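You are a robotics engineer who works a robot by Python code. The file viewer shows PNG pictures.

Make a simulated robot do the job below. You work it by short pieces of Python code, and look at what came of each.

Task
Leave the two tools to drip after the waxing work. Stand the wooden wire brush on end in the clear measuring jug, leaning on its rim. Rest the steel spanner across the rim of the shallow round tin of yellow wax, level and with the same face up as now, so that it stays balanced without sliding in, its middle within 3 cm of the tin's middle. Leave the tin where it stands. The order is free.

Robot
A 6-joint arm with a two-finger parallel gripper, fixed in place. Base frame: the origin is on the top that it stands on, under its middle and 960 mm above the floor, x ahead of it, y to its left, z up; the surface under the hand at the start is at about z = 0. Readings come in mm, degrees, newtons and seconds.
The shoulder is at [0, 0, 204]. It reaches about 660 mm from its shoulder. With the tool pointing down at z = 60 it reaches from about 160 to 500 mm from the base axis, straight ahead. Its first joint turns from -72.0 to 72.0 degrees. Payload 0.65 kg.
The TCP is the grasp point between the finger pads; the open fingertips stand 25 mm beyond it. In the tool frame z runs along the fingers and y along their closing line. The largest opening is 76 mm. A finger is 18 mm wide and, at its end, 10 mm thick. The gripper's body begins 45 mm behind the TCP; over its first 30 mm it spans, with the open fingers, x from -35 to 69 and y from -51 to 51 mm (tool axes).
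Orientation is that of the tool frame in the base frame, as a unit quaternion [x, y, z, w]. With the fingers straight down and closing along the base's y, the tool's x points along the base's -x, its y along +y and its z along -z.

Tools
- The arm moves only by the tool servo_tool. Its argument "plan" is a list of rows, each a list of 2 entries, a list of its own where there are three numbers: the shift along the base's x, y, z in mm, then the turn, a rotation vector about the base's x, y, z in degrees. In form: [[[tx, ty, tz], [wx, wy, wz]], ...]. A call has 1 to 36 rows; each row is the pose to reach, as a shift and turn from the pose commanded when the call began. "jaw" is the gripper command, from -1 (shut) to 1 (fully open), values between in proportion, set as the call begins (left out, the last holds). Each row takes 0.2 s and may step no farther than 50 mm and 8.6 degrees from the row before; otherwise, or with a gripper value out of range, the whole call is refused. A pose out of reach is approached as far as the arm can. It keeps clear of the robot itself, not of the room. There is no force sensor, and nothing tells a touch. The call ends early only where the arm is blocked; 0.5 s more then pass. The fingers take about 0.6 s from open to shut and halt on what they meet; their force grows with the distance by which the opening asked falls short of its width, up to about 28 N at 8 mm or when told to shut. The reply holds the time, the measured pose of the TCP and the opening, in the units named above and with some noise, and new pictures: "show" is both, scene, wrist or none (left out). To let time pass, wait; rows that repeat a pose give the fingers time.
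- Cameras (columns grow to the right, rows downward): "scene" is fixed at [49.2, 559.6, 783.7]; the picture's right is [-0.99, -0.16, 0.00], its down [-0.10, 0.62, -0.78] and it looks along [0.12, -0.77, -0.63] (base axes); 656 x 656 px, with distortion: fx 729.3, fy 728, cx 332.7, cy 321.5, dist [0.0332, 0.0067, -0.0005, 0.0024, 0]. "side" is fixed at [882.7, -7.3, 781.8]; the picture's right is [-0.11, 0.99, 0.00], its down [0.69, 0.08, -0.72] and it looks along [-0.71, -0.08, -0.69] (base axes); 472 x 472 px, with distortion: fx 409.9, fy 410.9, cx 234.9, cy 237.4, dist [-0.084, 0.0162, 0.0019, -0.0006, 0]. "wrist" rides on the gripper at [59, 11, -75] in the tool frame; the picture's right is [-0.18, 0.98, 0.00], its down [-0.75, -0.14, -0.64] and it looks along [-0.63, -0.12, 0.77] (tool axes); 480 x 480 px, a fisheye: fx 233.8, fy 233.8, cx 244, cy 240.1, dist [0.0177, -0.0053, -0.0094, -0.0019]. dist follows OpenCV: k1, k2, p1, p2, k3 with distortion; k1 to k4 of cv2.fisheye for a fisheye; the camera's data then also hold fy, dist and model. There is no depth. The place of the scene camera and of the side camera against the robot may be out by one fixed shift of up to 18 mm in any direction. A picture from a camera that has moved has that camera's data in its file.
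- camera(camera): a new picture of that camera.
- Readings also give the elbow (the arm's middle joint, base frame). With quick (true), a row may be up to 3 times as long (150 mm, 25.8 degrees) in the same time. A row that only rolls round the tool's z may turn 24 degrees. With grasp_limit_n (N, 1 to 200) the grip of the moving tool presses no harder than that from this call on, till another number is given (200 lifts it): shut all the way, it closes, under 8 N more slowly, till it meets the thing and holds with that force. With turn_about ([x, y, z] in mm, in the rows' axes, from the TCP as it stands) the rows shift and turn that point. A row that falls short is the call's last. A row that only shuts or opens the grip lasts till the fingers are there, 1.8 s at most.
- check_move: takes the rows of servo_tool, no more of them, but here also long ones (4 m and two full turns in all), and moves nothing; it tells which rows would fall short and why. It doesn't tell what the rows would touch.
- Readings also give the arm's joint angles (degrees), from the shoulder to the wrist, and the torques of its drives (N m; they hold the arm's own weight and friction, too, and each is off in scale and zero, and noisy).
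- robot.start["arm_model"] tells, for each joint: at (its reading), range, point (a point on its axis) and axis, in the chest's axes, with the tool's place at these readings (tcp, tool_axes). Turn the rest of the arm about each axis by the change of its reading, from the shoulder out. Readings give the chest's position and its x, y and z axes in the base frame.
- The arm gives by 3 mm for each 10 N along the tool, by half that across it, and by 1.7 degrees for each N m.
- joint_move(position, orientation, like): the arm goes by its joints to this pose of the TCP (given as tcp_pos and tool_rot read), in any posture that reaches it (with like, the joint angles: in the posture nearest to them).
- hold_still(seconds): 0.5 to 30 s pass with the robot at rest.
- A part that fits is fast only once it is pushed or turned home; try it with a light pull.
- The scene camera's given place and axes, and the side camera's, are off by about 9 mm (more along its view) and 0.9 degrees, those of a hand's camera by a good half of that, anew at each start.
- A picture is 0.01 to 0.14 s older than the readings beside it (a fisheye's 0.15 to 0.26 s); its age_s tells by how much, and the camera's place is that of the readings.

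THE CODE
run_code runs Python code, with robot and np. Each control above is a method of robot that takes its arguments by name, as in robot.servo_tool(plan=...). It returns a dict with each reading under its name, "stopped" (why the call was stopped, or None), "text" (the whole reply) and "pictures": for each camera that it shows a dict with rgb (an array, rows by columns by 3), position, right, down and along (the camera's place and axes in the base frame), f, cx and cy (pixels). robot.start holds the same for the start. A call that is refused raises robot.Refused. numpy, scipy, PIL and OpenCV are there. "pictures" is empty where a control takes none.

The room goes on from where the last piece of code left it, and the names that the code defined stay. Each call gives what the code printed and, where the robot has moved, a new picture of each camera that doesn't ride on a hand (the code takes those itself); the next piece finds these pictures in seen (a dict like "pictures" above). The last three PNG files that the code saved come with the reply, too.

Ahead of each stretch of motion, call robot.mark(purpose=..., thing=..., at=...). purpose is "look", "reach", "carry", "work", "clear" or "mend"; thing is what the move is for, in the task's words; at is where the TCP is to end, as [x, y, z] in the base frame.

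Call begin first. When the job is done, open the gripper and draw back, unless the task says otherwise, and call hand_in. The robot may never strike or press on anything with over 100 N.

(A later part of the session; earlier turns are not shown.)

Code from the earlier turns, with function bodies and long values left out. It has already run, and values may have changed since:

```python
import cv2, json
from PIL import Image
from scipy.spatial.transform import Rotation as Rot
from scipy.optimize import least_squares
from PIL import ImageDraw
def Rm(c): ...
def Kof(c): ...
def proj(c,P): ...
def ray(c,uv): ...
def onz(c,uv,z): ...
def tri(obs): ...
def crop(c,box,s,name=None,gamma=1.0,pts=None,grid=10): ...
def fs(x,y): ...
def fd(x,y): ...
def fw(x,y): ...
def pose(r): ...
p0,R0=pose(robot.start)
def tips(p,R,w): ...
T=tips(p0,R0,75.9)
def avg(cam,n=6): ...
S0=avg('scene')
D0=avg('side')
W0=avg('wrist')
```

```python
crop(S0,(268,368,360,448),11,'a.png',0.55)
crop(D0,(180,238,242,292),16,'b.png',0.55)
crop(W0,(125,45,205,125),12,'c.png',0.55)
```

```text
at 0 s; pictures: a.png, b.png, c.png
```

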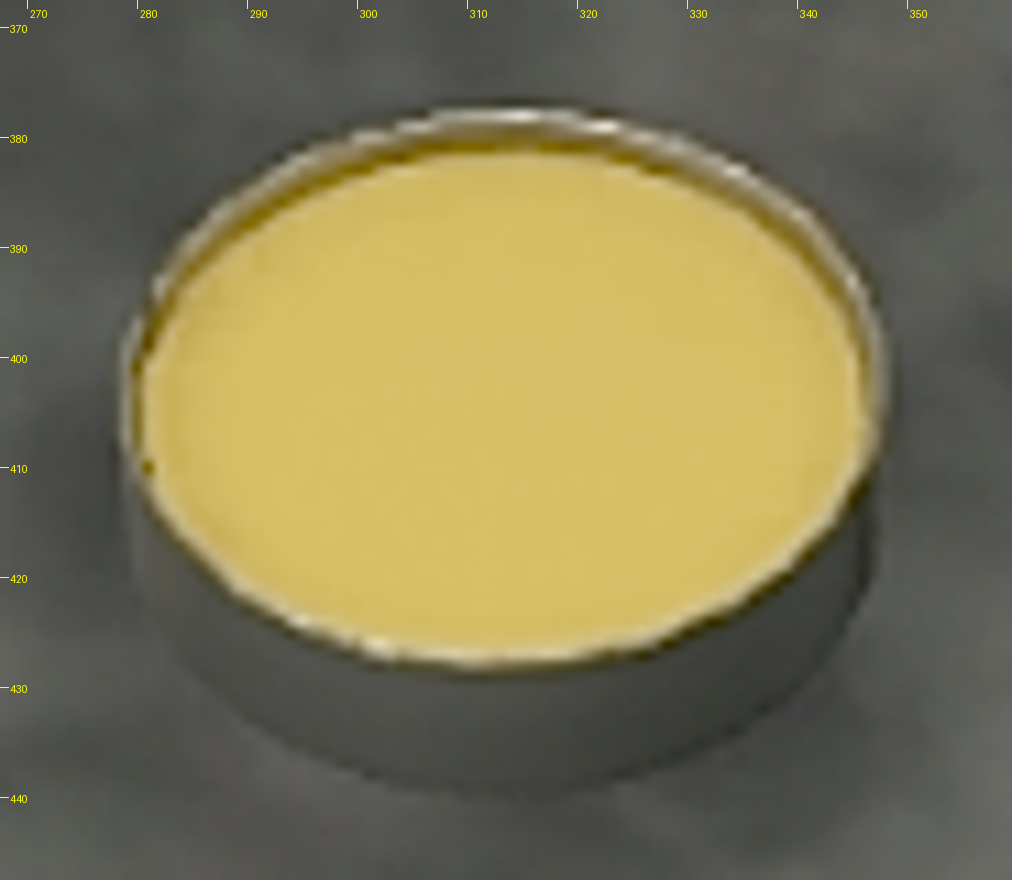

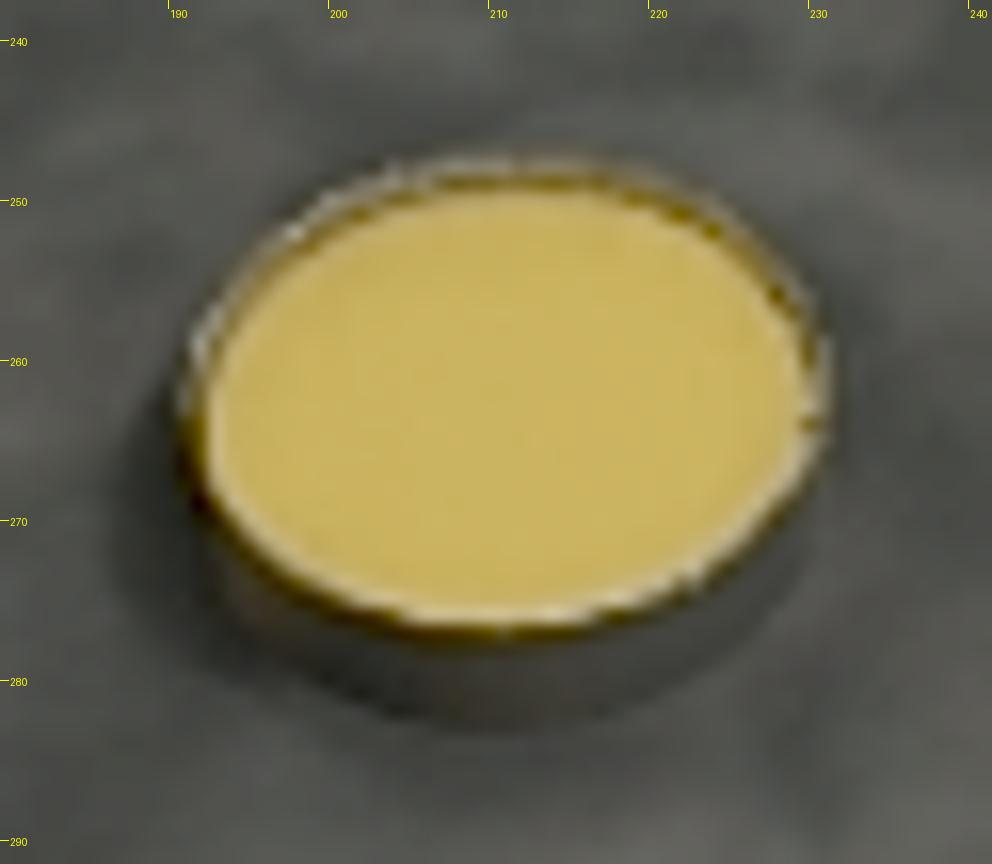

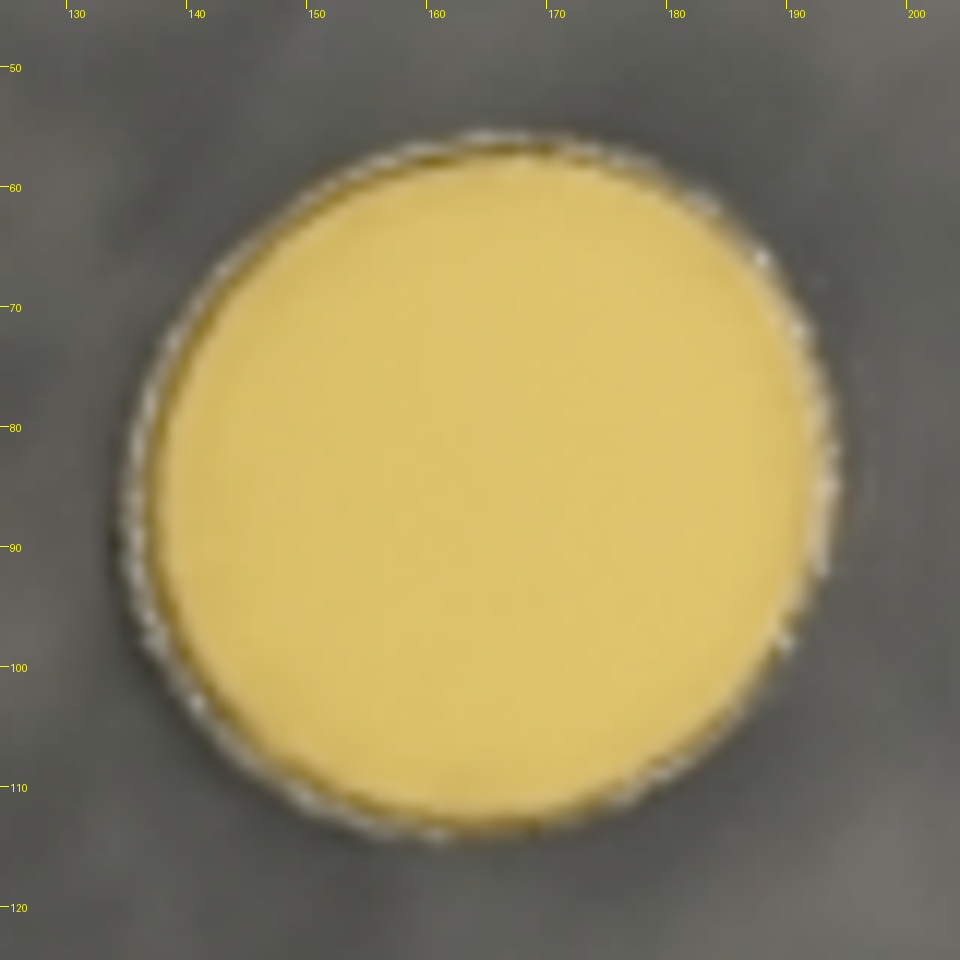

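```python
def sheet(items,name,s=10,h=20,cols=4,gamma=0.6):
    ims=[crop(c,(int(u)-h,int(v)-h,int(u)+h,int(v)+h),s,None,gamma) for c,(u,v) in items]
    n=len(ims); rows=(n+cols-1)//cols
    I=Image.new('RGB',(cols*2*h*s,rows*2*h*s))
    for i,m in enumerate(ims): I.paste(m,((i%cols)*2*h*s,(i//cols)*2*h*s))
    I.save(name)
sheet([(S0,(308,252)),(D0,(48,279)),(W0,(41,187)),(S0,(78,343)),(D0,(135,420)),(W0,(191,263)),(S0,(597,484)),(D0,(251,179)),(D0,(362,259)),(W0,(384,26))],'a.png',s=10,h=16,cols=4)
crop(S0,(370,480,480,590),9,'b.png',0.7)
```

```text
at 0 s; pictures: a.png, b.png
```

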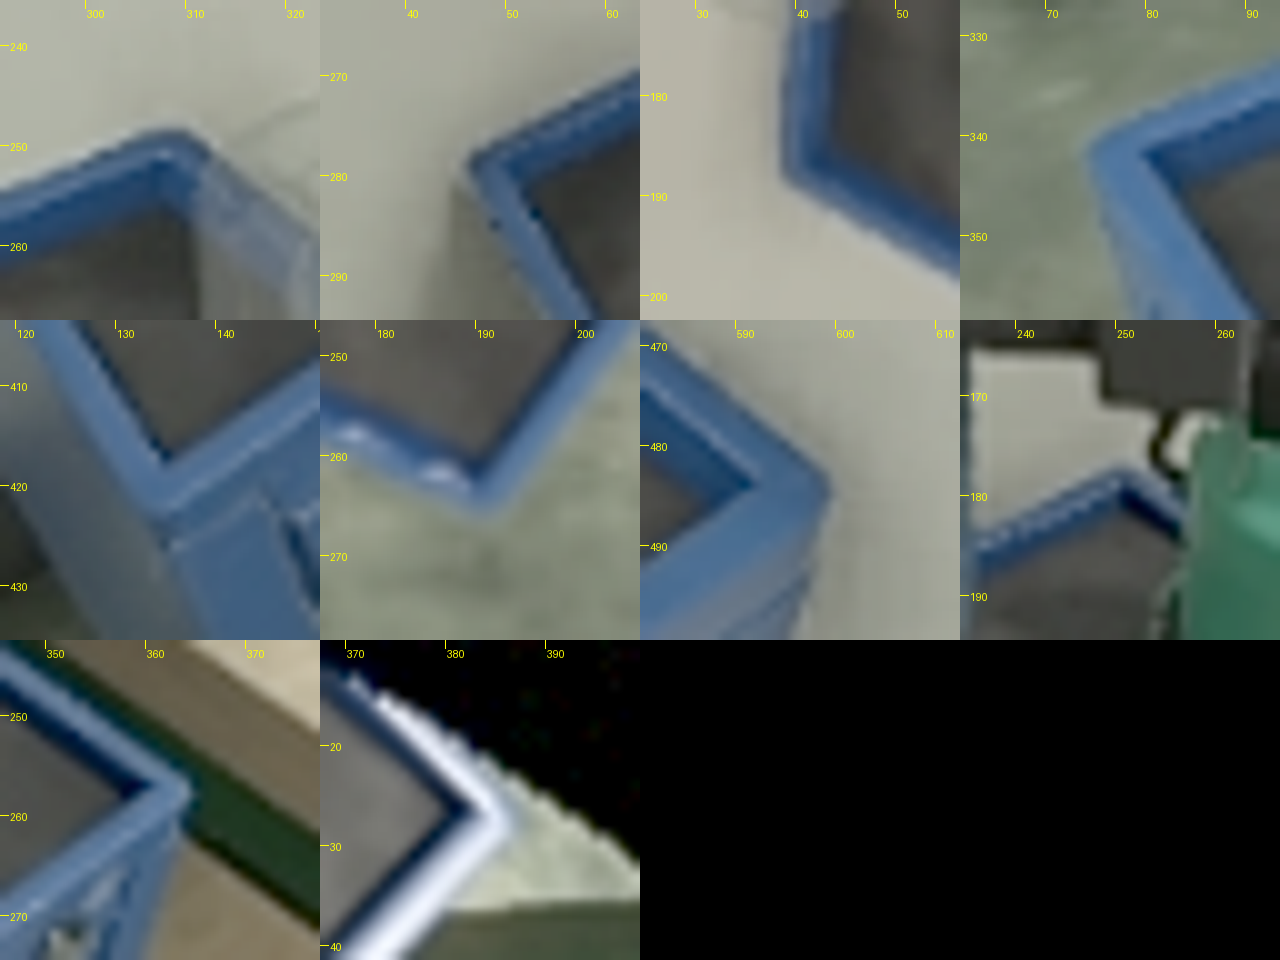

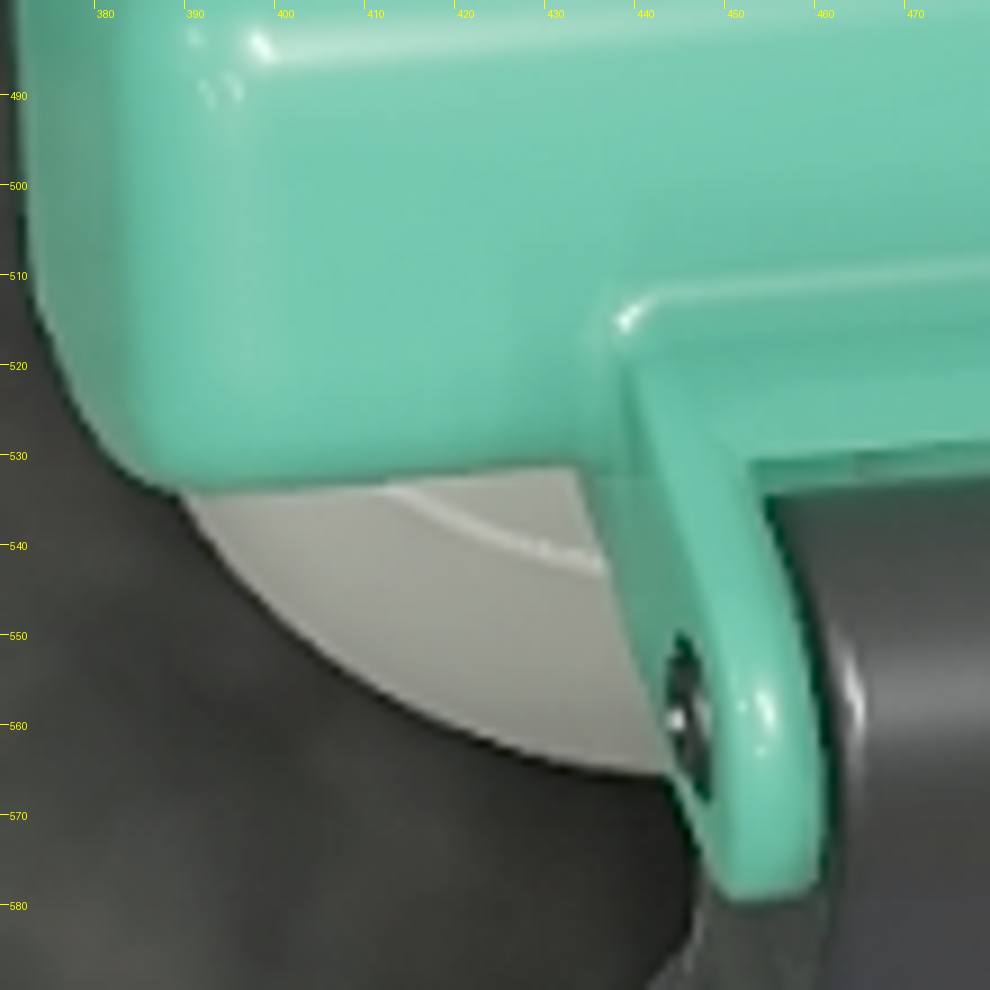

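```python
def cc(x0,y0,s,pts): return [(x0+x/s-.5,y0+y/s-.5) for x,y in pts]
def adj(c,d):
    c=dict(c); M=Rm(c); M=M@Rot.from_rotvec(np.radians(d[3:6])).as_matrix().T
    c['position']=c['position']+d[:3]; c['right'],c['down'],c['along']=M; return c
def adjw(c,d):  # offset in camera frame
    c=dict(c); M=Rm(c); c['position']=c['position']+M.T@d[:3]
    M=Rot.from_rotvec(np.radians(d[3:6])).as_matrix().T@M
    c['right'],c['down'],c['along']=M; return c
PT={'ring':{'S':(296.5,566.5),'D':(311.1,265.3),'W':(317.7,41.6)},
'j1':{'S':(232.4,476.8),'D':(262.2,297.2),'W':(257,112.3)},
'j2':{'S':(224.3,483.9),'D':(268.2,300.7),'W':(265.5,115)},
'hole':{'S':(222.2,281.9),'D':(90.3,315.8),'W':(97.4,218.9)},
'A':{'S':(308.3,251.5),'D':(48.5,279),'W':(41,187)},
'B':{'S':(79.5,341.8),'D':(135.3,418.2),'W':(190.3,262.3)},
'C':{'S':(592.5,484),'D':(250.5,179)},
'Dd':{'D':(360.7,257.2),'W':(383.3,27)}}
SIG={'ring':.25,'hole':.25,'j1':.6,'j2':.6,'A':.6,'B':.5,'C':.5,'Dd':.5}
CIRC={'tinrim':{'S':cc(268,368,11,[(520,116),(365,137),(220,215),(160,290),(127,400),(295,620),(378,650),(500,661),(650,643),(780,567),(860,470),(884,370),(852,282),(735,170),(605,126)]),
 'D':cc(180,238,16,[(295,232),(395,172),(520,163),(205,335),(185,410),(695,578),(500,620),(790,490),(824,400),(680,187)]),
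 'W':cc(125,45,12,[(485,136),(385,162),(225,268),(150,400),(131,520),(152,635),(197,703),(310,800),(437,834),(625,796),(785,640),(830,485),(800,330),(762,258),(620,159)])},
 'tinbot':{'S':cc(268,368,11,[(510,799),(650,778),(770,715),(850,630),(350,775),(230,705)]),'D':cc(180,238,16,[(510,735),(620,715),(730,655),(400,718)])},
 'basebot':{'S':cc(370,480,9,[(185,500),(230,573),(300,642),(400,706),(500,747),(600,770),(660,774)]),'D':cc(215,140,10,[(322,820),(345,890),(400,948),(500,990),(590,1000),(700,980),(790,920),(828,850)])},
 'basetop':{'S':cc(370,480,9,[(395,490),(450,520),(520,546),(600,568)]),'D':cc(215,140,10,[(360,790),(450,855),(590,882),(720,860),(800,805)])}}
h=75.9/2
FING=[('S',(-1,-h,25),cc(160,190,9,[(531,642)])[0],.5),('S',(1,-h,25),cc(160,190,9,[(664,656)])[0],.5),
('S',(-1,h+9,25),cc(160,190,9,[(318,1068)])[0],1),('S',(1,h+9,25),cc(160,190,9,[(456,1084)])[0],1),
('D',(-1,-h,25),cc(215,140,10,[(208,556)])[0],.7),('D',(-1,h,25),cc(215,140,10,[(620,576)])[0],.5),
('W',(1,-h,25),(163.9,211.2),1),('W',(-1,-h,25),(175,236.2),1),('W',(1,h,25),(315.5,185),1),('W',(-1,h,25),(315.5,212),2)]
names=list(PT)
def circres(c,uvs,cen,r,z):
    th=np.linspace(0,2*np.pi,181)
    Q=proj(c,np.c_[cen[0]+r*np.cos(th),cen[1]+r*np.sin(th),np.full(181,z)])
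    A=Q[:-1];B=Q[1:]-A; out=[]
    for uv in uvs:
        t=np.clip(((uv-A)*B).sum(1)/(B*B).sum(1),0,1); d=np.linalg.norm(A+t[:,None]*B-uv,axis=1); i=d.argmin()
        e=np.array(uv)-A[i]; out.append(d[i]*np.sign(B[i,0]*e[1]-B[i,1]*e[0]))
    return np.array(out)
def unpack(x):
    C={'S':adj(S0,x[0:6]),'D':adj(D0,x[6:12]),'W':adjw(W0,x[12:18])}
    P={k:x[18+3*i:21+3*i] for i,k in enumerate(names)}
    return C,P,x[18+3*len(names):]
def res(x,verbose=False):
    C,P,e=unpack(x); r=[]
    r+=list(x[0:3]/9)+list(x[3:6]/.6)+list(x[6:9]/9)+list(x[9:12]/.6)+list(x[12:15]/3.5)+list(x[15:18]/.35)
    for k in names:
        for cn,uv in PT[k].items():
            d=proj(C[cn],P[k])[0]-uv; r+=list(d/SIG[k])
            if verbose: print(k,cn,d.round(1))
    tx,ty,tr,th,br,bh,fw_,zt=e
    for k,(cen,rr,z) in {'tinrim':((tx,ty),tr,th),'tinbot':((tx,ty),tr,zt),'basebot':((0,0),br,0),'basetop':((0,0),br-1,bh)}.items():
        for cn,uvs in CIRC[k].items():
            d=circres(C[cn],uvs,cen,rr,z); r+=list(d/.5)
            if verbose: print(k,cn,d.round(1))
    for cn,q,uv,sg in FING:
        d=proj(C[cn],p0+R0@np.array([q[0]*fw_,q[1],q[2]]))[0]-uv; r+=list(d/sg)
        if verbose: print('f',cn,d.round(1))
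    zs=np.array([P[k][2] for k in ('A','B','C','Dd')]); r+=list((zs-zs.mean())/.3)
    r+=[zt/1.0,(P['j1'][2]-5)/2,(P['j2'][2]-5)/2,(fw_-8.5)/1]
    return np.array(r)
C={'S':S0,'D':D0,'W':W0}
x0=np.r_[np.zeros(18),np.concatenate([tri([(C[c],uv) for c,uv in PT[k].items()])[0] for k in names]),197,-150,48,25,70,40,8.5,0]
sol=least_squares(res,x0,loss='soft_l1',f_scale=2)
res(sol.x,True); CA,PA,eA=unpack(sol.x); print(sol.x[:18].round(2)); print({k:v.round(1) for k,v in PA.items()}); print(eA.round(1),sol.cost)
sd=np.sqrt(np.diag(np.linalg.inv(sol.jac.T@sol.jac))); print(sd.round(1))
```

```text
ring S [0. 0.]
ring D [-0. -0.]
ring W [0.  0.1]
j1 S [ 0. -0.]
j1 D [-0.   0.1]
j1 W [ 0. -0.]
j2 S [-0.1  0.2]
j2 D [-0.6 -0.4]
j2 W [0.1 0.1]
hole S [0. 0.]
hole D [0.1 0.1]
hole W [-0.   0.1]
A S [-0.2 -0.2]
A D [0.3 0.1]
A W [-0.5 -0.1]
B S [0.4 0. ]
B D [0.1 0.1]
B W [0.1 0.8]
C S [-0.   0.1]
C D [-0.2 -0.2]
Dd D [0.2 0.5]
Dd W [-0.2 -0.2]
tinrim S [ 0.1  0.  -0.1 -0.4 -0.1 -0.1  0.  -0.2  0.3 -0.4 -0.2  0.3 -0.1  0.1
 -0.1]
tinrim D [-0.3  0.4 -0.2 -0.1  0.3  0.5 -0.2  0.4  0.4  0.3]
tinrim W [ 0.1 -0.4 -0.2 -0.2  0.   0.4 -0.   0.2  0.1  0.1 -0.  -0.1 -0.3  0.1
 -0.1]
tinbot S [ 0.1  0.3  0.1  0.2  0.1 -0.4]
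tinbot D [ 0.2  0.1 -0.1 -0.1]
basebot S [-0.2  0.5  0.5  0.2  0.  -0.2 -0.5]
basebot D [ 0.1 -0.2  0.1 -0.1 -0.1 -0.3 -0.5  0.3]
basetop S [ 0.   0.1 -0.2 -0.2]
basetop D [ 0.2  0.4  0.1  0.  -0.3]
f S [-0.1  0.2]
f S [-0.3  0.1]
f S [ 0.4 -0.6]
f S [ 0.8 -0.7]
f D [ 0.1 -0.5]
f D [0.1 0.1]
f W [ 0.4 -0.2]
f W [ 0.8 -0.3]
f W [-1.6  0.1]
f W [-0.7  2. ]
[-5.66 11.   -2.61  0.5   0.13  0.22 -6.89  1.71 -2.99 -0.46 -0.   -0.33
  2.76 -3.59 -0.75  0.13 -0.39  0.36]
{'ring': array([163.3, 105.8,   8.5]), 'j1': array([274.1, -11.5,   5.2]), 'j2': array([281.5,   1.8,   5. ]), 'hole': array([ 391.6, -383. ,   40.2]), 'A': array([ 274.9, -545.4,    7.1]), 'B': array([ 587.1, -231.9,    7.1]), 'C': array([-192.1,  -77.1,    7.1]), 'Dd': array([122.7, 236.2,   7.2])}
[ 189.9 -145.4   49.2   24.4   71.4   43.5    8.4   -1. ] 20.56903659380636
[3.  2.1 1.9 0.1 0.1 0.2 2.7 2.1 2.6 0.2 0.1 0.2 0.6 0.4 0.8 0.2 0.2 0.1
 0.7 0.6 0.9 0.9 1.  1.2 0.9 1.1 1.2 1.5 1.7 1.3 2.  2.6 1.3 1.7 1.9 1.3
 1.3 1.4 1.3 1.6 1.5 1.3 0.7 0.7 0.2 0.8 0.7 0.6 0.3 0.8]
at 0 s; pictures: none, as the robot has not moved
```

```python
JR={'S':cc(290,220,8,[(262,390),(290,455),(385,521),(470,547),(560,556),(390,222),(480,203),(560,197),(680,208),(780,250),(850,310),(876,370)]),
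'D':cc(90,180,10,[(355,200),(280,275),(248,345),(270,410),(350,455),(450,472),(560,460),(645,415),(450,168)]),
'W':cc(0,60,9,[(481,416),(508,607),(495,680),(470,770)])}
JB={'S':cc(290,220,8,[(305,970),(350,1040),(450,1092),(550,1106),(660,1092),(760,1035),(797,965)]),
'D':cc(90,180,10,[(405,790),(470,843),(560,860),(660,843),(740,785),(770,715)]),
'W':cc(0,60,9,[(780,157),(860,200),(905,290),(916,380),(895,490),(840,560)])}
def rj(x):
    return np.concatenate([circres(CA[k],v,x[:2],x[2],x[3]) for k,v in JR.items()]+[circres(CA[k],v,x[:2],x[4],x[5]) for k,v in JB.items()])
sj=least_squares(rj,[150,-320,55,140,48,0],loss='soft_l1'); print(sj.x.round(1),rj(sj.x).round(1)); JUG=sj.x
print('handle tip',tri([(CA['S'],cc(290,220,8,[(230,610)])[0]),(CA['D'],cc(90,180,10,[(272,825)])[0]),(CA['W'],cc(0,60,9,[(595,815)])[0])]))
print('spout',tri([(CA['S'],cc(290,220,8,[(850,520)])[0]),(CA['D'],cc(90,180,10,[(715,172)])[0]),(CA['W'],cc(0,60,9,[(375,185)])[0])]))
def ortho(c,o,ex,ey,rx,ry,s,gamma=.6,grid=10):
    o=np.array(o,float);ex=np.array(ex,float);ey=np.array(ey,float)
    a=np.arange(rx[0],rx[1],1/s); b=np.arange(ry[1],ry[0],-1/s)
    A,B=np.meshgrid(a,b); P=o+A.reshape(-1,1)*ex+B.reshape(-1,1)*ey
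    uv=proj(c,P).astype(np.float32).reshape(A.shape+(2,))
    im=cv2.remap(c['rgb'],uv[...,0],uv[...,1],cv2.INTER_CUBIC)
    I=Image.fromarray((255*(im/255.)**gamma).astype(np.uint8)); dr=ImageDraw.Draw(I)
    for x in range(int(np.ceil(rx[0]/grid))*grid,int(rx[1]),grid):
        X=(x-rx[0])*s; dr.text((X+2,2),str(x),fill=(255,255,0))
        for y in range(int(np.ceil(ry[0]/grid))*grid,int(ry[1]),grid):
            Y=(ry[1]-y)*s; dr.point([(X,Y),(X+1,Y),(X,Y+1),(X+1,Y+1)],fill=(255,0,0) if x and y else (0,255,255))
    for y in range(int(np.ceil(ry[0]/grid))*grid,int(ry[1]),grid): dr.text((2,(ry[1]-y)*s-4),str(y),fill=(255,255,0))
    return I
def vstack(ims,name):
    I=Image.new('RGB',(max(i.width for i in ims),sum(i.height for i in ims))); y=0
    for m in ims: I.paste(m,(0,y)); y+=m.height
    I.save(name)
hb=PA['hole']
e1=onz(CA['D'],cc(70,300,9,[(1055,620)])[0],40); print(e1)
ub=(e1-hb); ub[2]=0; ub/=np.linalg.norm(ub); print(ub,np.degrees(np.arctan2(ub[1],ub[0]))); vb=np.cross([0,0,1],ub)
vstack([ortho(CA[k],hb,ub,vb,(-30,270),(-45,45),4) for k in 'SDW'],'a.png')
rg=PA['ring']; us=(PA['j1']+PA['j2'])/2-rg; us[2]=0; us/=np.linalg.norm(us); vs=np.cross([0,0,1],us); print(us,np.degrees(np.arctan2(us[1],us[0])))
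vstack([ortho(CA[k],[rg[0],rg[1],5.5],us,vs,(-20,180),(-30,30),6) for k in 'SDW'],'b.png')
```

```text
[ 149.7 -323.2   58.5  143.8   50.8    1.9] [-1.  -0.3 -0.1 -0.1 -0.2  0.4 -0.1  0.   0.5  0.1  0.   0.1  0.  -1.
 -0.3  0.2 -0.2  0.2  0.8  0.2 -0.2 -0.3  0.5  0.2  0.7 -0.4 -0.1 -0.1
 -0.2  0.1  0.2  0.3 -0.4 -0.2  0.1  0.7  0.5 -0.  -0.2 -0.1 -0.5 -0.2
  0.7  0.5]
handle tip (array([ 225.06180478, -377.16473586,   35.59870926]), [array([-0.3,  0.2]), array([-0.1, -0.1]), array([-0. , -0.1])])
spout (array([  95.7752205 , -280.61011872,  143.12956597]), [array([-3. ,  1.9]), array([-0.1,  0.8]), array([-3.2, -1.6])])
[ 491.30276241 -148.03273301   40.        ]
[0.39059958 0.92056068 0.        ] 67.00818785386498
[ 0.71877727 -0.69524042  0.        ] -44.04637874522964
at 0 s; pictures: a.png, b.png
```

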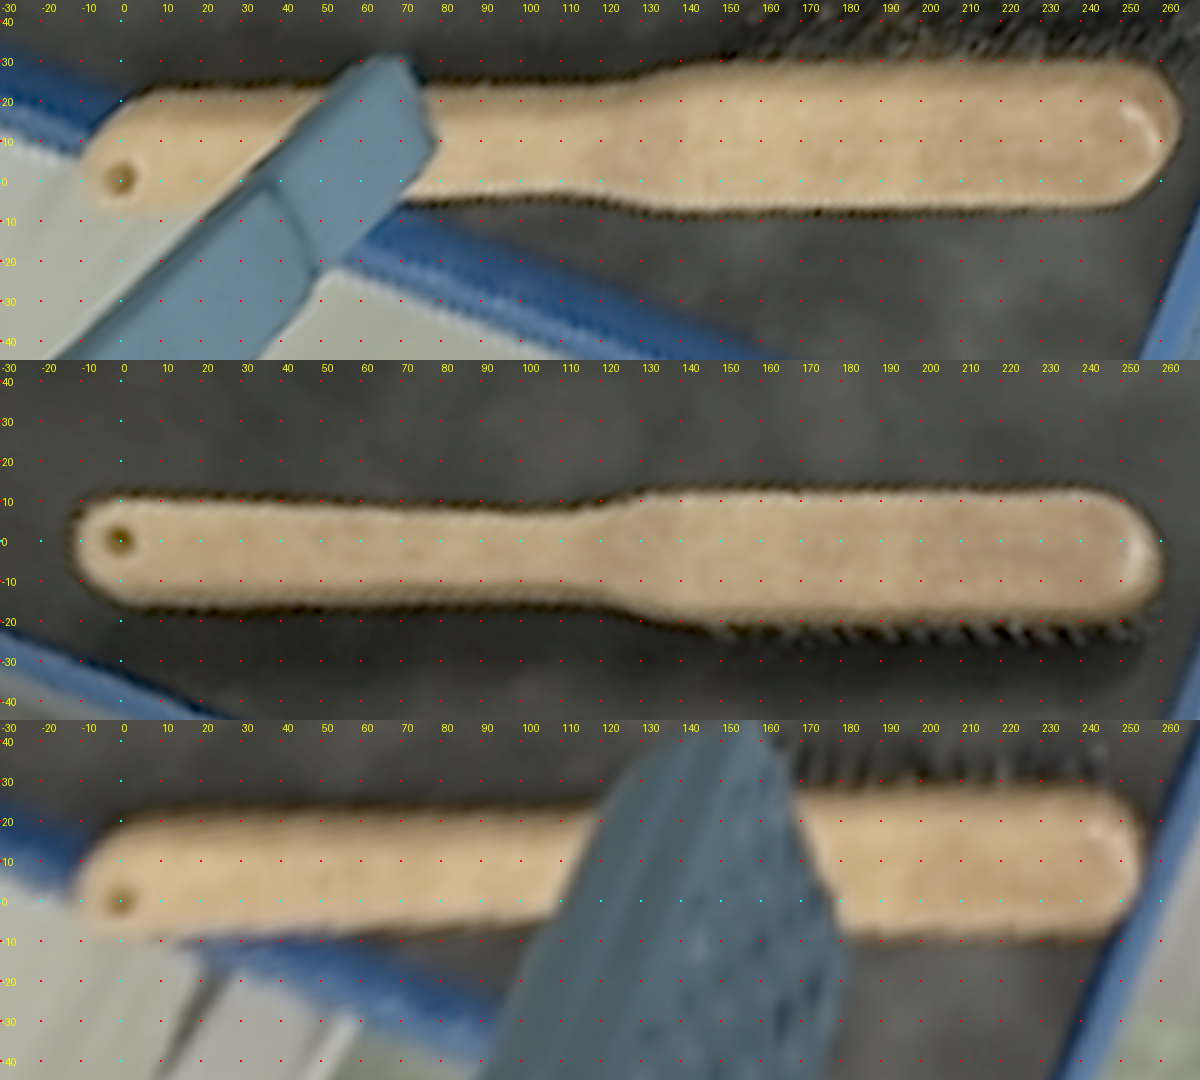

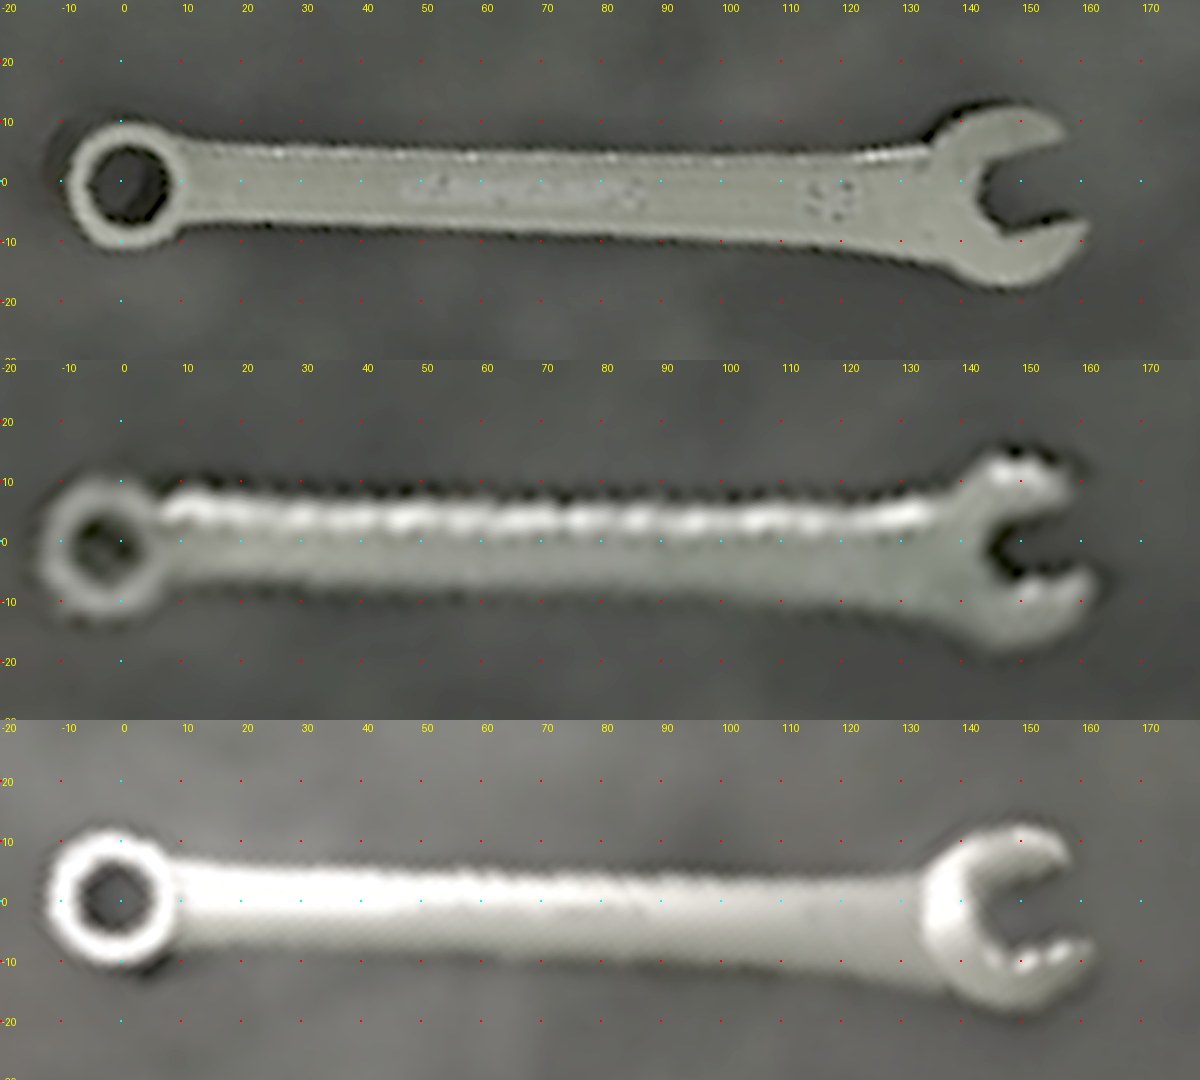

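```python
o=np.array([hb[0],hb[1],0])
vstack([ortho(CA['S'],o+vb*12,ub,[0,0,1],(100,280),(-15,60),7,gamma=.45),ortho(CA['W'],o+vb*12,ub,[0,0,1],(100,280),(-15,60),7,gamma=.45)],'a.png')
crop(D0,(0,380,140,472),8,'b.png',0.6)
crop(S0,(0,150,180,360),5,'c.png',0.6)
def rows_to(p_from,R_from,poses):
    return [[list(map(float,np.round(p-p_from,2))),list(map(float,np.round(np.degrees(Rot.from_matrix(R@R_from.T).as_rotvec()),3)))] for p,R in poses]
def Rax(ax,deg): ax=np.array(ax,float); return Rot.from_rotvec(ax/np.linalg.norm(ax)*np.radians(deg)).as_matrix()
def Rdown(az):
    x=np.array([np.cos(np.radians(az)),np.sin(np.radians(az)),0]); z=np.array([0,0,-1.]); return np.c_[x,np.cross(z,x),z]
for b in (8,10,12,14):
    R=Rax(ub,b)@Rdown(67.5); 
    g=o+ub*78+[0,0,33]-R[:,2]*8
    r=robot.check_move(plan=rows_to(p0,R0,[(g+[0,0,100]-vb*-30,R),(g,R)]))
    print(b,R[:,2].round(2),g.round(),np.hypot(*(g-166*R[:,2])[:2]).round(1),r['text'])
```

```text
8 [-0.13  0.05 -0.99] [ 423. -312.   41.] 548.0 would fall short: row 1, 2 (row 1: the arm is stretched; short by 51.0 mm and 16.0 degrees; no clear posture reaches the last pose from here)
10 [-0.16  0.07 -0.98] [ 423. -312.   41.] 553.8 would fall short: row 1, 2 (row 1: the arm is stretched; short by 60.0 mm and 19.0 degrees; no clear posture reaches the last pose from here)
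12 [-0.19  0.08 -0.98] [ 424. -312.   41.] 559.6 would fall short: row 1, 2 (row 1: the arm is stretched; short by 67.0 mm and 21.0 degrees; no clear posture reaches the last pose from here)
14 [-0.22  0.09 -0.97] [ 424. -312.   41.] 565.4 would fall short: row 1, 2 (row 1: the arm is stretched; short by 75.0 mm and 24.0 degrees; no clear posture reaches the last pose from here)
at 0 s; pictures: scene, side, a.png, b.png, c.png
```

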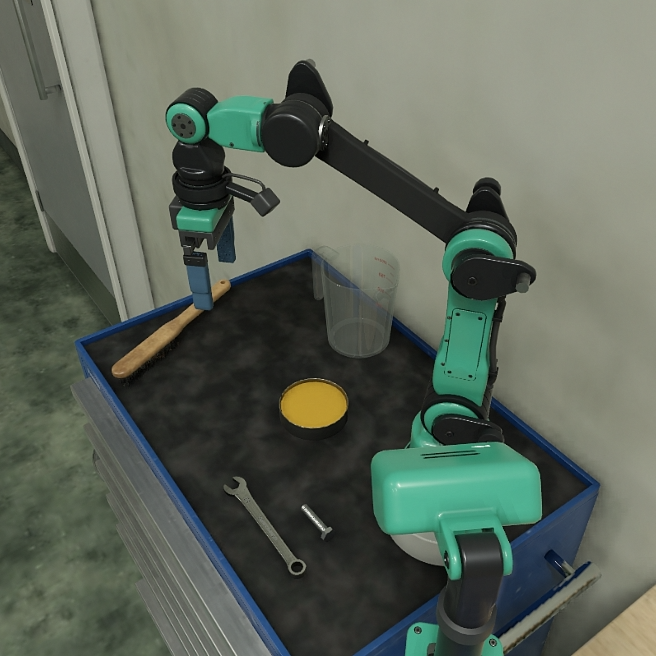

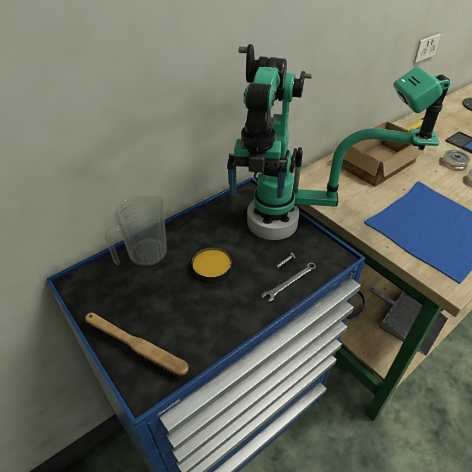

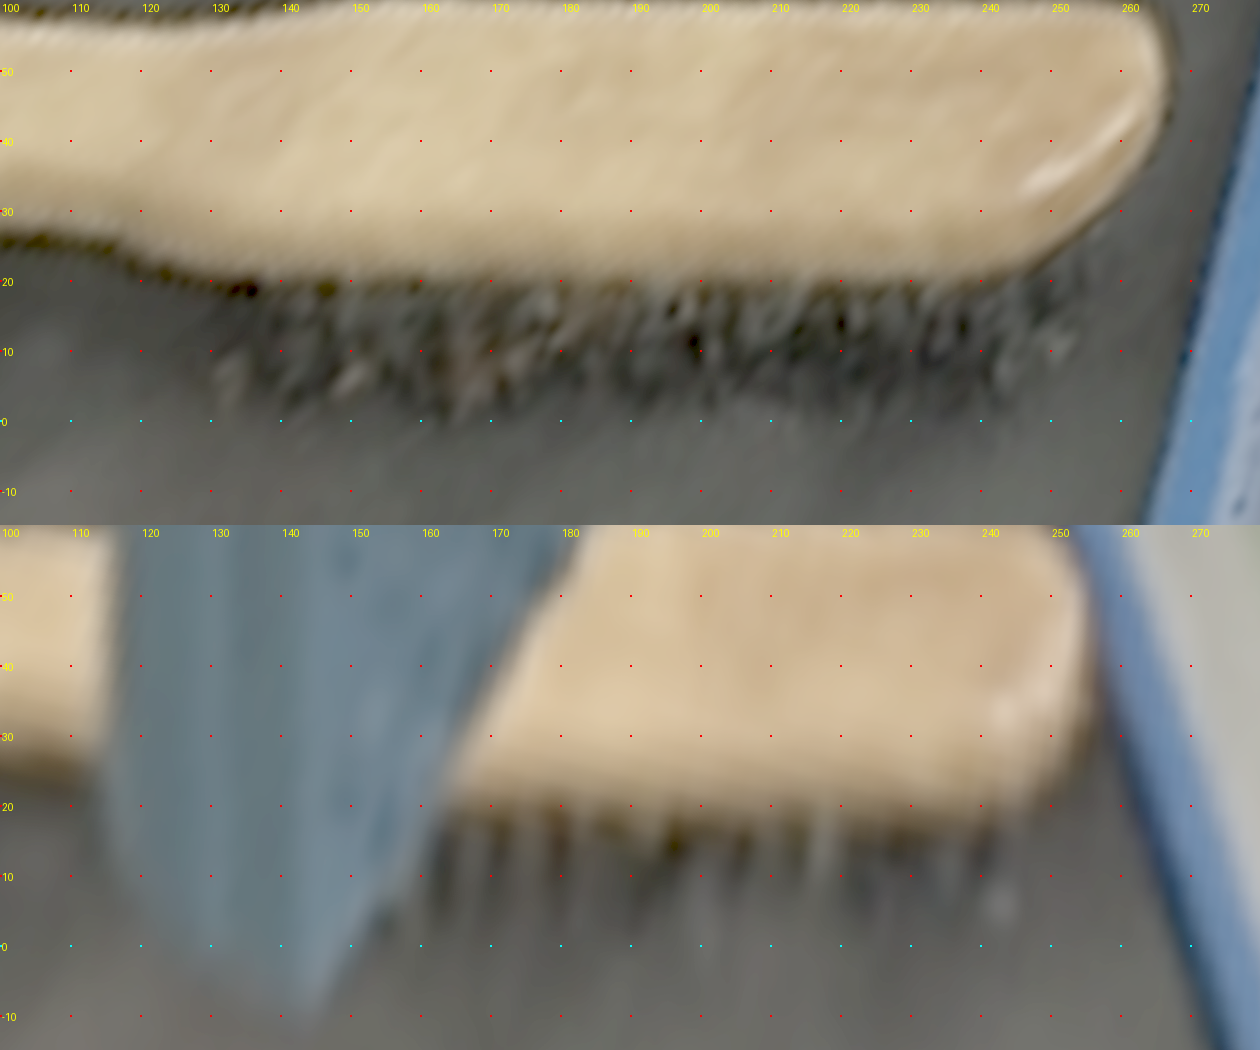

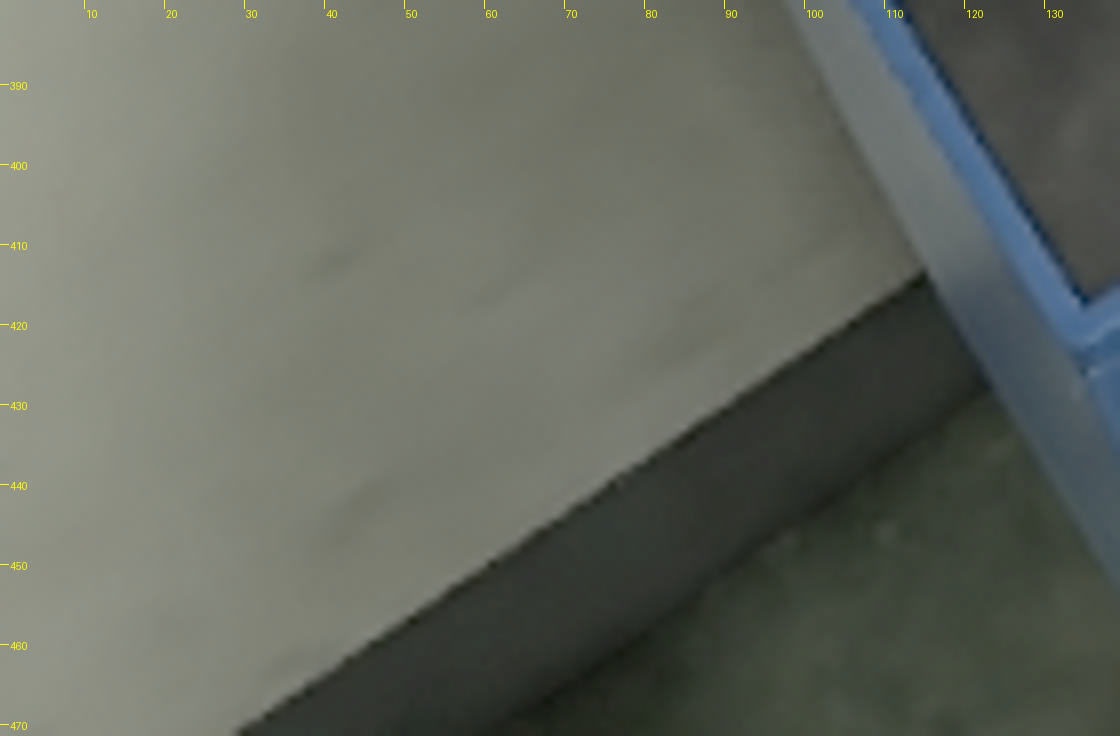

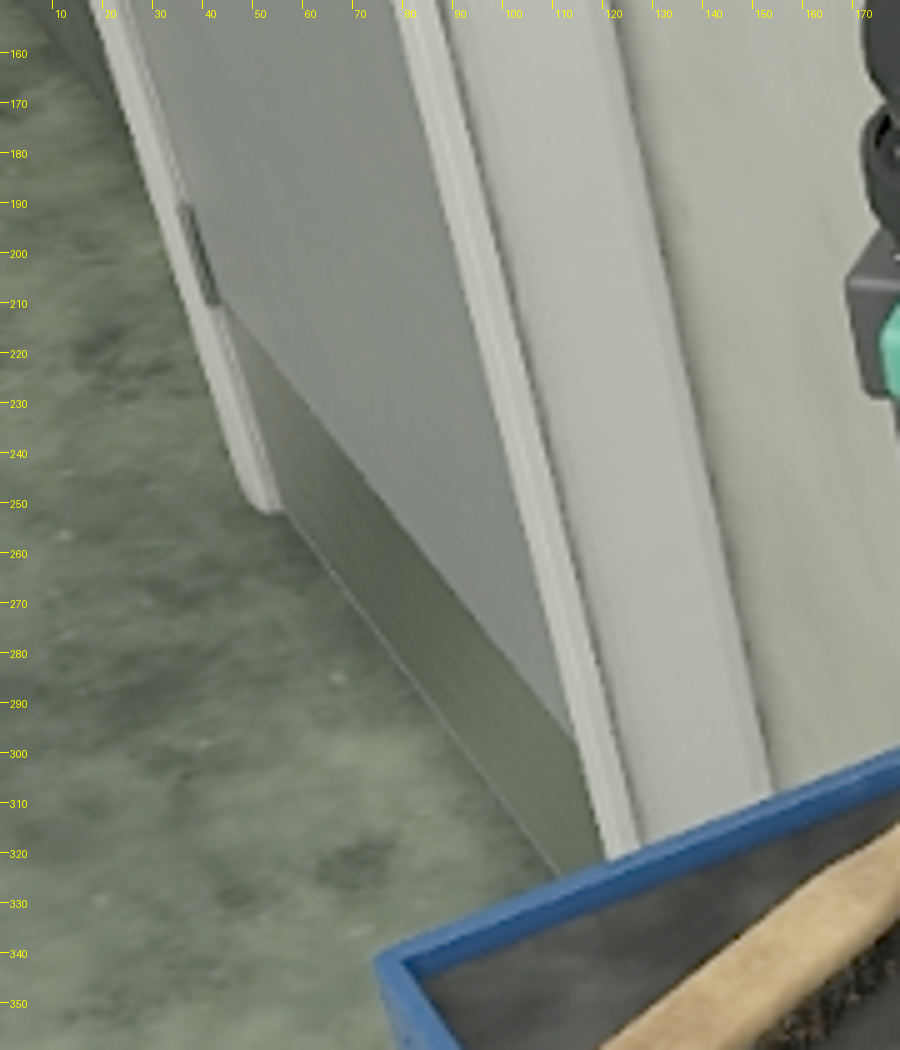

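```python
nW=np.array([0.708,0.706,0])
for uv in cc(0,380,8,[(985,385),(510,722)]): print('skirting',onz(CA['D'],uv,-960)@nW)
for uv in cc(0,150,5,[(287,513),(560,872)]): print('door',onz(CA['S'],uv,-960)@nW)
print('cab',PA['A']@nW,PA['C']@nW)
# silhouette of the wood by colour
def woodmask(c):
    a=cv2.GaussianBlur(c['rgb'].astype(np.float32),(0,0),.5); return a
def wood_pts(q,nu=60):
    # q: L0,L1,wh,wn,wH,t,rr ; returns points in brush frame (u,v,n) with n=0 top
    L0,L1,wh,wn,wH,t,rr=q; P=[]
    us=np.r_[L0+wh*(1-np.cos(np.linspace(0,np.pi/2,8))),np.linspace(L0+wh+2,L1-wH-2,nu),L1-wH*(1-np.cos(np.linspace(np.pi/2,0,10)))]
    for a in np.linspace(-np.pi/2,np.pi/2,8):
        ins=rr*(1-np.cos(a)); n=-t/2+np.sign(a)*(t/2-rr)+rr*np.sin(a)
        l0,l1=L0+ins,L1-ins
        uu=L0+ins+(us-L0)*(l1-l0)/(L1-L0)
        hw=np.interp(us,[0,105,115,128,140,300],[wh,wn,wn+.6,wH-1.8,wH,wH])
        hw=np.where(us<L0+wh,np.sqrt(np.maximum(wh**2-(us-L0-wh)**2,0)),hw)
        hw=np.where(us>L1-wH,np.sqrt(np.maximum(wH**2-(us-L1+wH)**2,0)),hw)
        hw=hw*(1-ins/np.maximum(np.interp(us,[0,105,140],[wh,wn,wH]),1))
        P.append(np.r_[np.c_[uu,hw,np.full_like(uu,n)],np.c_[uu,-hw,np.full_like(uu,n)][::-1]])
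    return np.array(P)
EDG={'S':cc(65,265,7,[(327,740),(345,695),(420,635),(520,553),(620,475),(700,410),(780,360),(850,305),(890,272),(1040,162),(1075,115),(1110,100),(1150,115),(1160,150),(1120,190),(1060,242),(960,327),(880,390),(830,440),(790,490),(700,567),(600,650),(500,732),(440,776),(390,792),(345,778)]),
'D':cc(70,300,9,[(134,160),(150,125),(195,108),(260,134),(350,189),(450,251),(540,305),(640,342),(720,378),(850,444),(980,512),(1050,555),(1072,605),(1050,662),(995,681),(900,640),(780,578),(650,505),(580,463),(520,405),(420,350),(300,286),(190,225),(150,200)]),
'W':cc(80,195,9,[(122,200),(140,167),(190,155),(300,167),(450,189),(570,211),(830,232),(950,251),(1080,274),(1150,293),(1177,340),(1160,385),(1115,405),(1000,388),(880,364),(540,297),(400,279),(250,260),(160,248)])}
def sil_res(c,Pw,uvs):
    # signed distance of uvs to the outline of the union of the rings
    out=np.full(len(uvs),1e9)
    for ring in Pw:
        Q=proj(c,ring).astype(np.float64); A=Q; B=np.roll(Q,-1,0)-Q; U=np.array(uvs)
        t=np.clip(((U[:,None]-A)*B).sum(2)/np.maximum((B*B).sum(1),1e-12),0,1)
        d=np.linalg.norm(A+t[...,None]*B-U[:,None],axis=2).min(1)
        ins=np.array([cv2.pointPolygonTest(Q.astype(np.float32),(float(u),float(v)),False) for u,v in U])
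        out=np.minimum(out,np.where(ins>0,-d,d))
    return out
def bpose(x): return x[:3],Rot.from_euler('ZYX',x[3:6],degrees=True).as_matrix()
def rb(x):
    p,R=bpose(x); Pw=wood_pts(x[6:13])@R.T+p
    r=[sil_res(CA[k],Pw,v)/.4 for k,v in EDG.items()]
    r.append(np.concatenate([(proj(CA[k],p)[0]-uv)/.25 for k,uv in PT['hole'].items()]))
    r.append([x[5]/2,(x[12]-4)/1.5]); return np.concatenate(r)
sb=least_squares(rb,np.r_[hb,67.3,0,0,-11,257,12,10,16,15,4],loss='soft_l1',diff_step=None,x_scale=1)
print(sb.x.round(2),sb.cost); print(np.sqrt(np.diag(np.linalg.inv(sb.jac.T@sb.jac))).round(1))
Bp,BR=bpose(sb.x); BQ=sb.x[6:13]
for b in (8,10,12,14):
    R=Rax(ub,-b)@Rdown(67.5); 
    g=o+ub*78+[0,0,33]-R[:,2]*8
    r=robot.check_move(plan=rows_to(p0,R0,[(g+[0,0,100]+vb*50,R),(g,R)]))
    print(b,R[:,2].round(2),g.round(),np.hypot(*(g-166*R[:,2])[:2]).round(1),r['text'])
```

```text
skirting -202.86206204525092
skirting -199.6003209462304
door -105.26601394432006
door -106.97904143928545
cab -190.36111215728684 -190.3946009048117
[ 391.75 -383.52   39.53   67.14    1.19    3.73  -14.13  255.38   12.92
   11.13   16.61   13.62    6.26] 25.852286856946662
[0.3 0.5 0.6 0.1 0.2 2.1 1.  0.6 0.6 0.6 0.5 1.2 1.6]
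8 [ 0.13 -0.05 -0.99] [ 421. -311.   41.] 500.9 would fall short: row 2 (row 2: joint 2 at its end (1 is at the shoulder); short by 9.0 mm and 0.0 degrees; no clear posture reaches the last pose from here; it does with the tool turned by [-6.0, -14.0, 0.0] degrees about the base axes)
10 [ 0.16 -0.07 -0.98] [ 421. -311.   41.] 495.0 every row is in reach
12 [ 0.19 -0.08 -0.98] [ 421. -311.   41.] 489.3 every row is in reach
14 [ 0.22 -0.09 -0.97] [ 420. -310.   41.] 483.5 every row is in reach
at 0 s; pictures: scene, side
```

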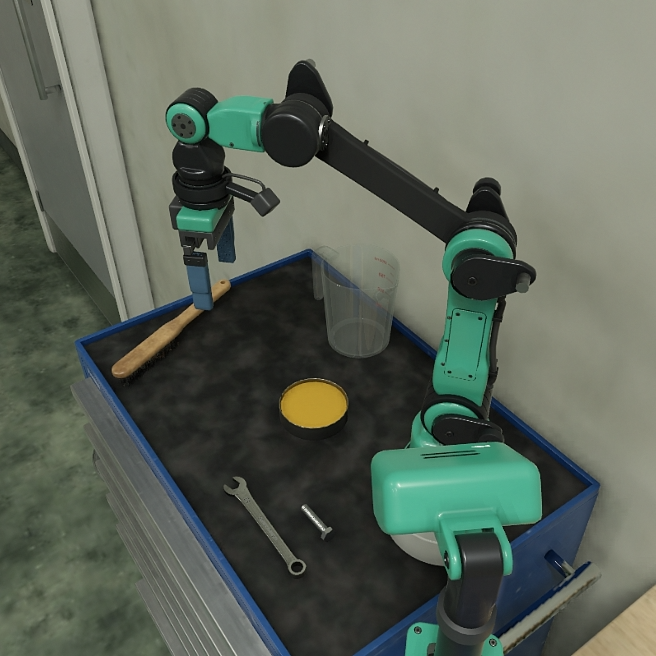

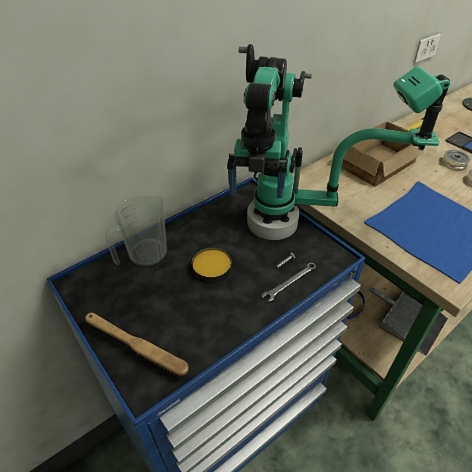

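```python
def ik(p,R,flip=None):
    w=p-166*R[:,2]; az=np.arctan2(w[1],w[0]); r=np.hypot(w[0],w[1])-100; z=w[2]-203.6
    d=np.hypot(r,z); hf=np.degrees(np.arccos(min(d/400,1))); el=np.degrees(np.arctan2(z,r))
    j2=90-(el+hf); j4=2*hf
    Rl=Rax([0,0,1],-np.degrees(az))@R
    # Rl = Rx(j5) Ry(j6) Rx(j7) * R00 ; R00: tool z->+x, tool x->-z
    R00=np.array([[0,0,1],[0,1,0],[-1,0,0.]])
    e=Rot.from_matrix(Rl@R00.T).as_euler('XYX',degrees=True)
    return np.array([-np.degrees(az),j2,j4,j2+j4,e[0],e[1],e[2]]).round(1),w.round()
print(ik(p0,R0))
ubr=BR[:,0].copy(); ubr[2]=0; ubr/=np.linalg.norm(ubr); azb=np.degrees(np.arctan2(ubr[1],ubr[0]))
UG=76
bgr=11
Rg=Rax(ubr,-bgr)@Rdown(azb)
cw=Bp+BR@np.array([UG,0,-6.8]); pg=cw-Rg[:,2]*6.5; print('grasp',cw,pg,ik(pg,Rg))
BRl=Rot.from_euler('ZYX',[sb.x[3],sb.x[4],0],degrees=True).as_matrix()
# brush in tool frame
HbR=Rg.T@BRl; Hbp=Rg.T@(cw-BRl@np.array([UG,0,-6.8])-pg)
JC=np.array([JUG[0],JUG[1],0])
TIP=np.array([255.4,0,-6.8])
def brush_pose(phi,th,X,zt,roll=0,Y=0):
    d=np.array([np.cos(np.radians(phi)),np.sin(np.radians(phi)),0]); s,c=np.sin(np.radians(th)),np.cos(np.radians(th)); Z=np.array([0,0,1.])
    u=-(s*d+c*Z); n=c*d-s*Z; R=np.c_[u,np.cross(n,u),n]@Rax([1,0,0],roll)
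    return JC+X*d+Y*np.cross(Z,d)+zt*Z-R@TIP,R
def tool_for(bp,bR):
    R=bR@HbR.T; return bp-R@Hbp,R
for phi in (20,30,40,50,60,70,80):
    pf,Rf=tool_for(*brush_pose(phi,24,-14,4)); pu,Ru=tool_for(*brush_pose(phi,0,8,165))
    r=robot.check_move(plan=rows_to(p0,R0,[(pg+[-40,30,100],Rg),(pg,Rg),(pg+[-40,30,100],Rg),(pu,Ru),(pf,Rf)]))
    print(phi,pf.round(),ik(pf,Rf),pu.round(),ik(pu,Ru)[0],r['text'])
```

```text
(array([ 7.2, -0.4, 61.1, 60.7,  0. , 89.9, -7.2]), array([271., -34., 501.]))
grasp [ 420.79853644 -313.45498126   31.17753392] [ 419.65565472 -312.97325267   37.55811062] (array([ 37.6,  79.6,  21.7, 101.3,   2.8,  79.4,  75. ]), array([ 390., -301.,  201.]))
20 [ 210. -300.  165.] (array([  32.7,   71.8,   73.2,  145. , -114.5,  113.3,   75.2]), array([ 341., -219.,  102.])) [ 163. -317.  345.] [ 37.2  25.6  74.8 100.4 -88.7 111.8  90.7] every row is in reach
30 [ 205. -290.  165.] (array([  30.4,   66.7,   87.6,  154.4, -113.4,  106.3,   78.5]), array([ 319., -187.,  102.])) [ 162. -315.  345.] [ 35.7  17.1  86.5 103.6 -88.8 103.3  90.5] every row is in reach
40 [ 199. -281.  165.] (array([  28.6,   63. ,  100.8,  163.8, -112.7,   98.8,   81.8]), array([ 293., -160.,  102.])) [ 160. -313.  345.] [ 34.8   8.5  97.1 105.5 -88.8  94.1  90.3] every row is in reach
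50 [ 190. -273.  165.] (array([  27.6,   60.8,  112.9,  173.7, -112.4,   90.5,   85.2]), array([ 263., -137.,  102.])) [ 158. -311.  345.] [ 34.9  -0.4 106.6 106.2 -88.8  84.1  90.1] would fall short: row 5 (row 5: joint 3 at its end (1 is at the shoulder); short by 31.0 mm and 4.0 degrees; no clear posture reaches the last pose from here; it does with the tool turned by [-4.0, -4.0, -14.0] degrees about the base axes)
60 [ 181. -266.  165.] (array([  27.8,   60.7,  123.9,  184.5, -112.7,   81. ,   89.1]), array([ 229., -121.,  102.])) [ 156. -310.  345.] [ 36.1  -9.5 114.9 105.4 -88.8  72.9  89.9] would fall short: row 5 (row 5: joint 3 at its end (1 is at the shoulder); short by 54.0 mm and 8.0 degrees; no clear posture reaches the last pose from here; it does with the tool turned by [-6.0, -10.0, -28.0] degrees about the base axes)
70 [ 171. -262.  165.] (array([  29.7,   63.1,  133.4,  196.5, -113.9,   70. ,   94. ]), array([ 192., -110.,  102.])) [ 153. -309.  345.] [ 39.  -18.6 121.7 103.1 -88.7  60.   89.6] would fall short: row 5 (row 5: joint 3 at its end (1 is at the shoulder); short by 68.0 mm and 10.0 degrees; no clear posture reaches the last pose from here; it does with the tool turned by [18.0, -11.0, -21.0] degrees about the base axes)
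80 [ 160. -259.  165.] (array([  34.4,   68.8,  140.9,  209.7, -117. ,   56.8,  101. ]), array([ 155., -106.,  102.])) [ 151. -309.  345.] [ 44.  -27.2 126.9  99.7 -88.4  45.   89.1] would fall short: row 5 (row 5: joint 3 at its end (1 is at the shoulder); short by 76.0 mm and 11.0 degrees; no clear posture reaches the last pose from here)
at 0 s; pictures: scene, side
```

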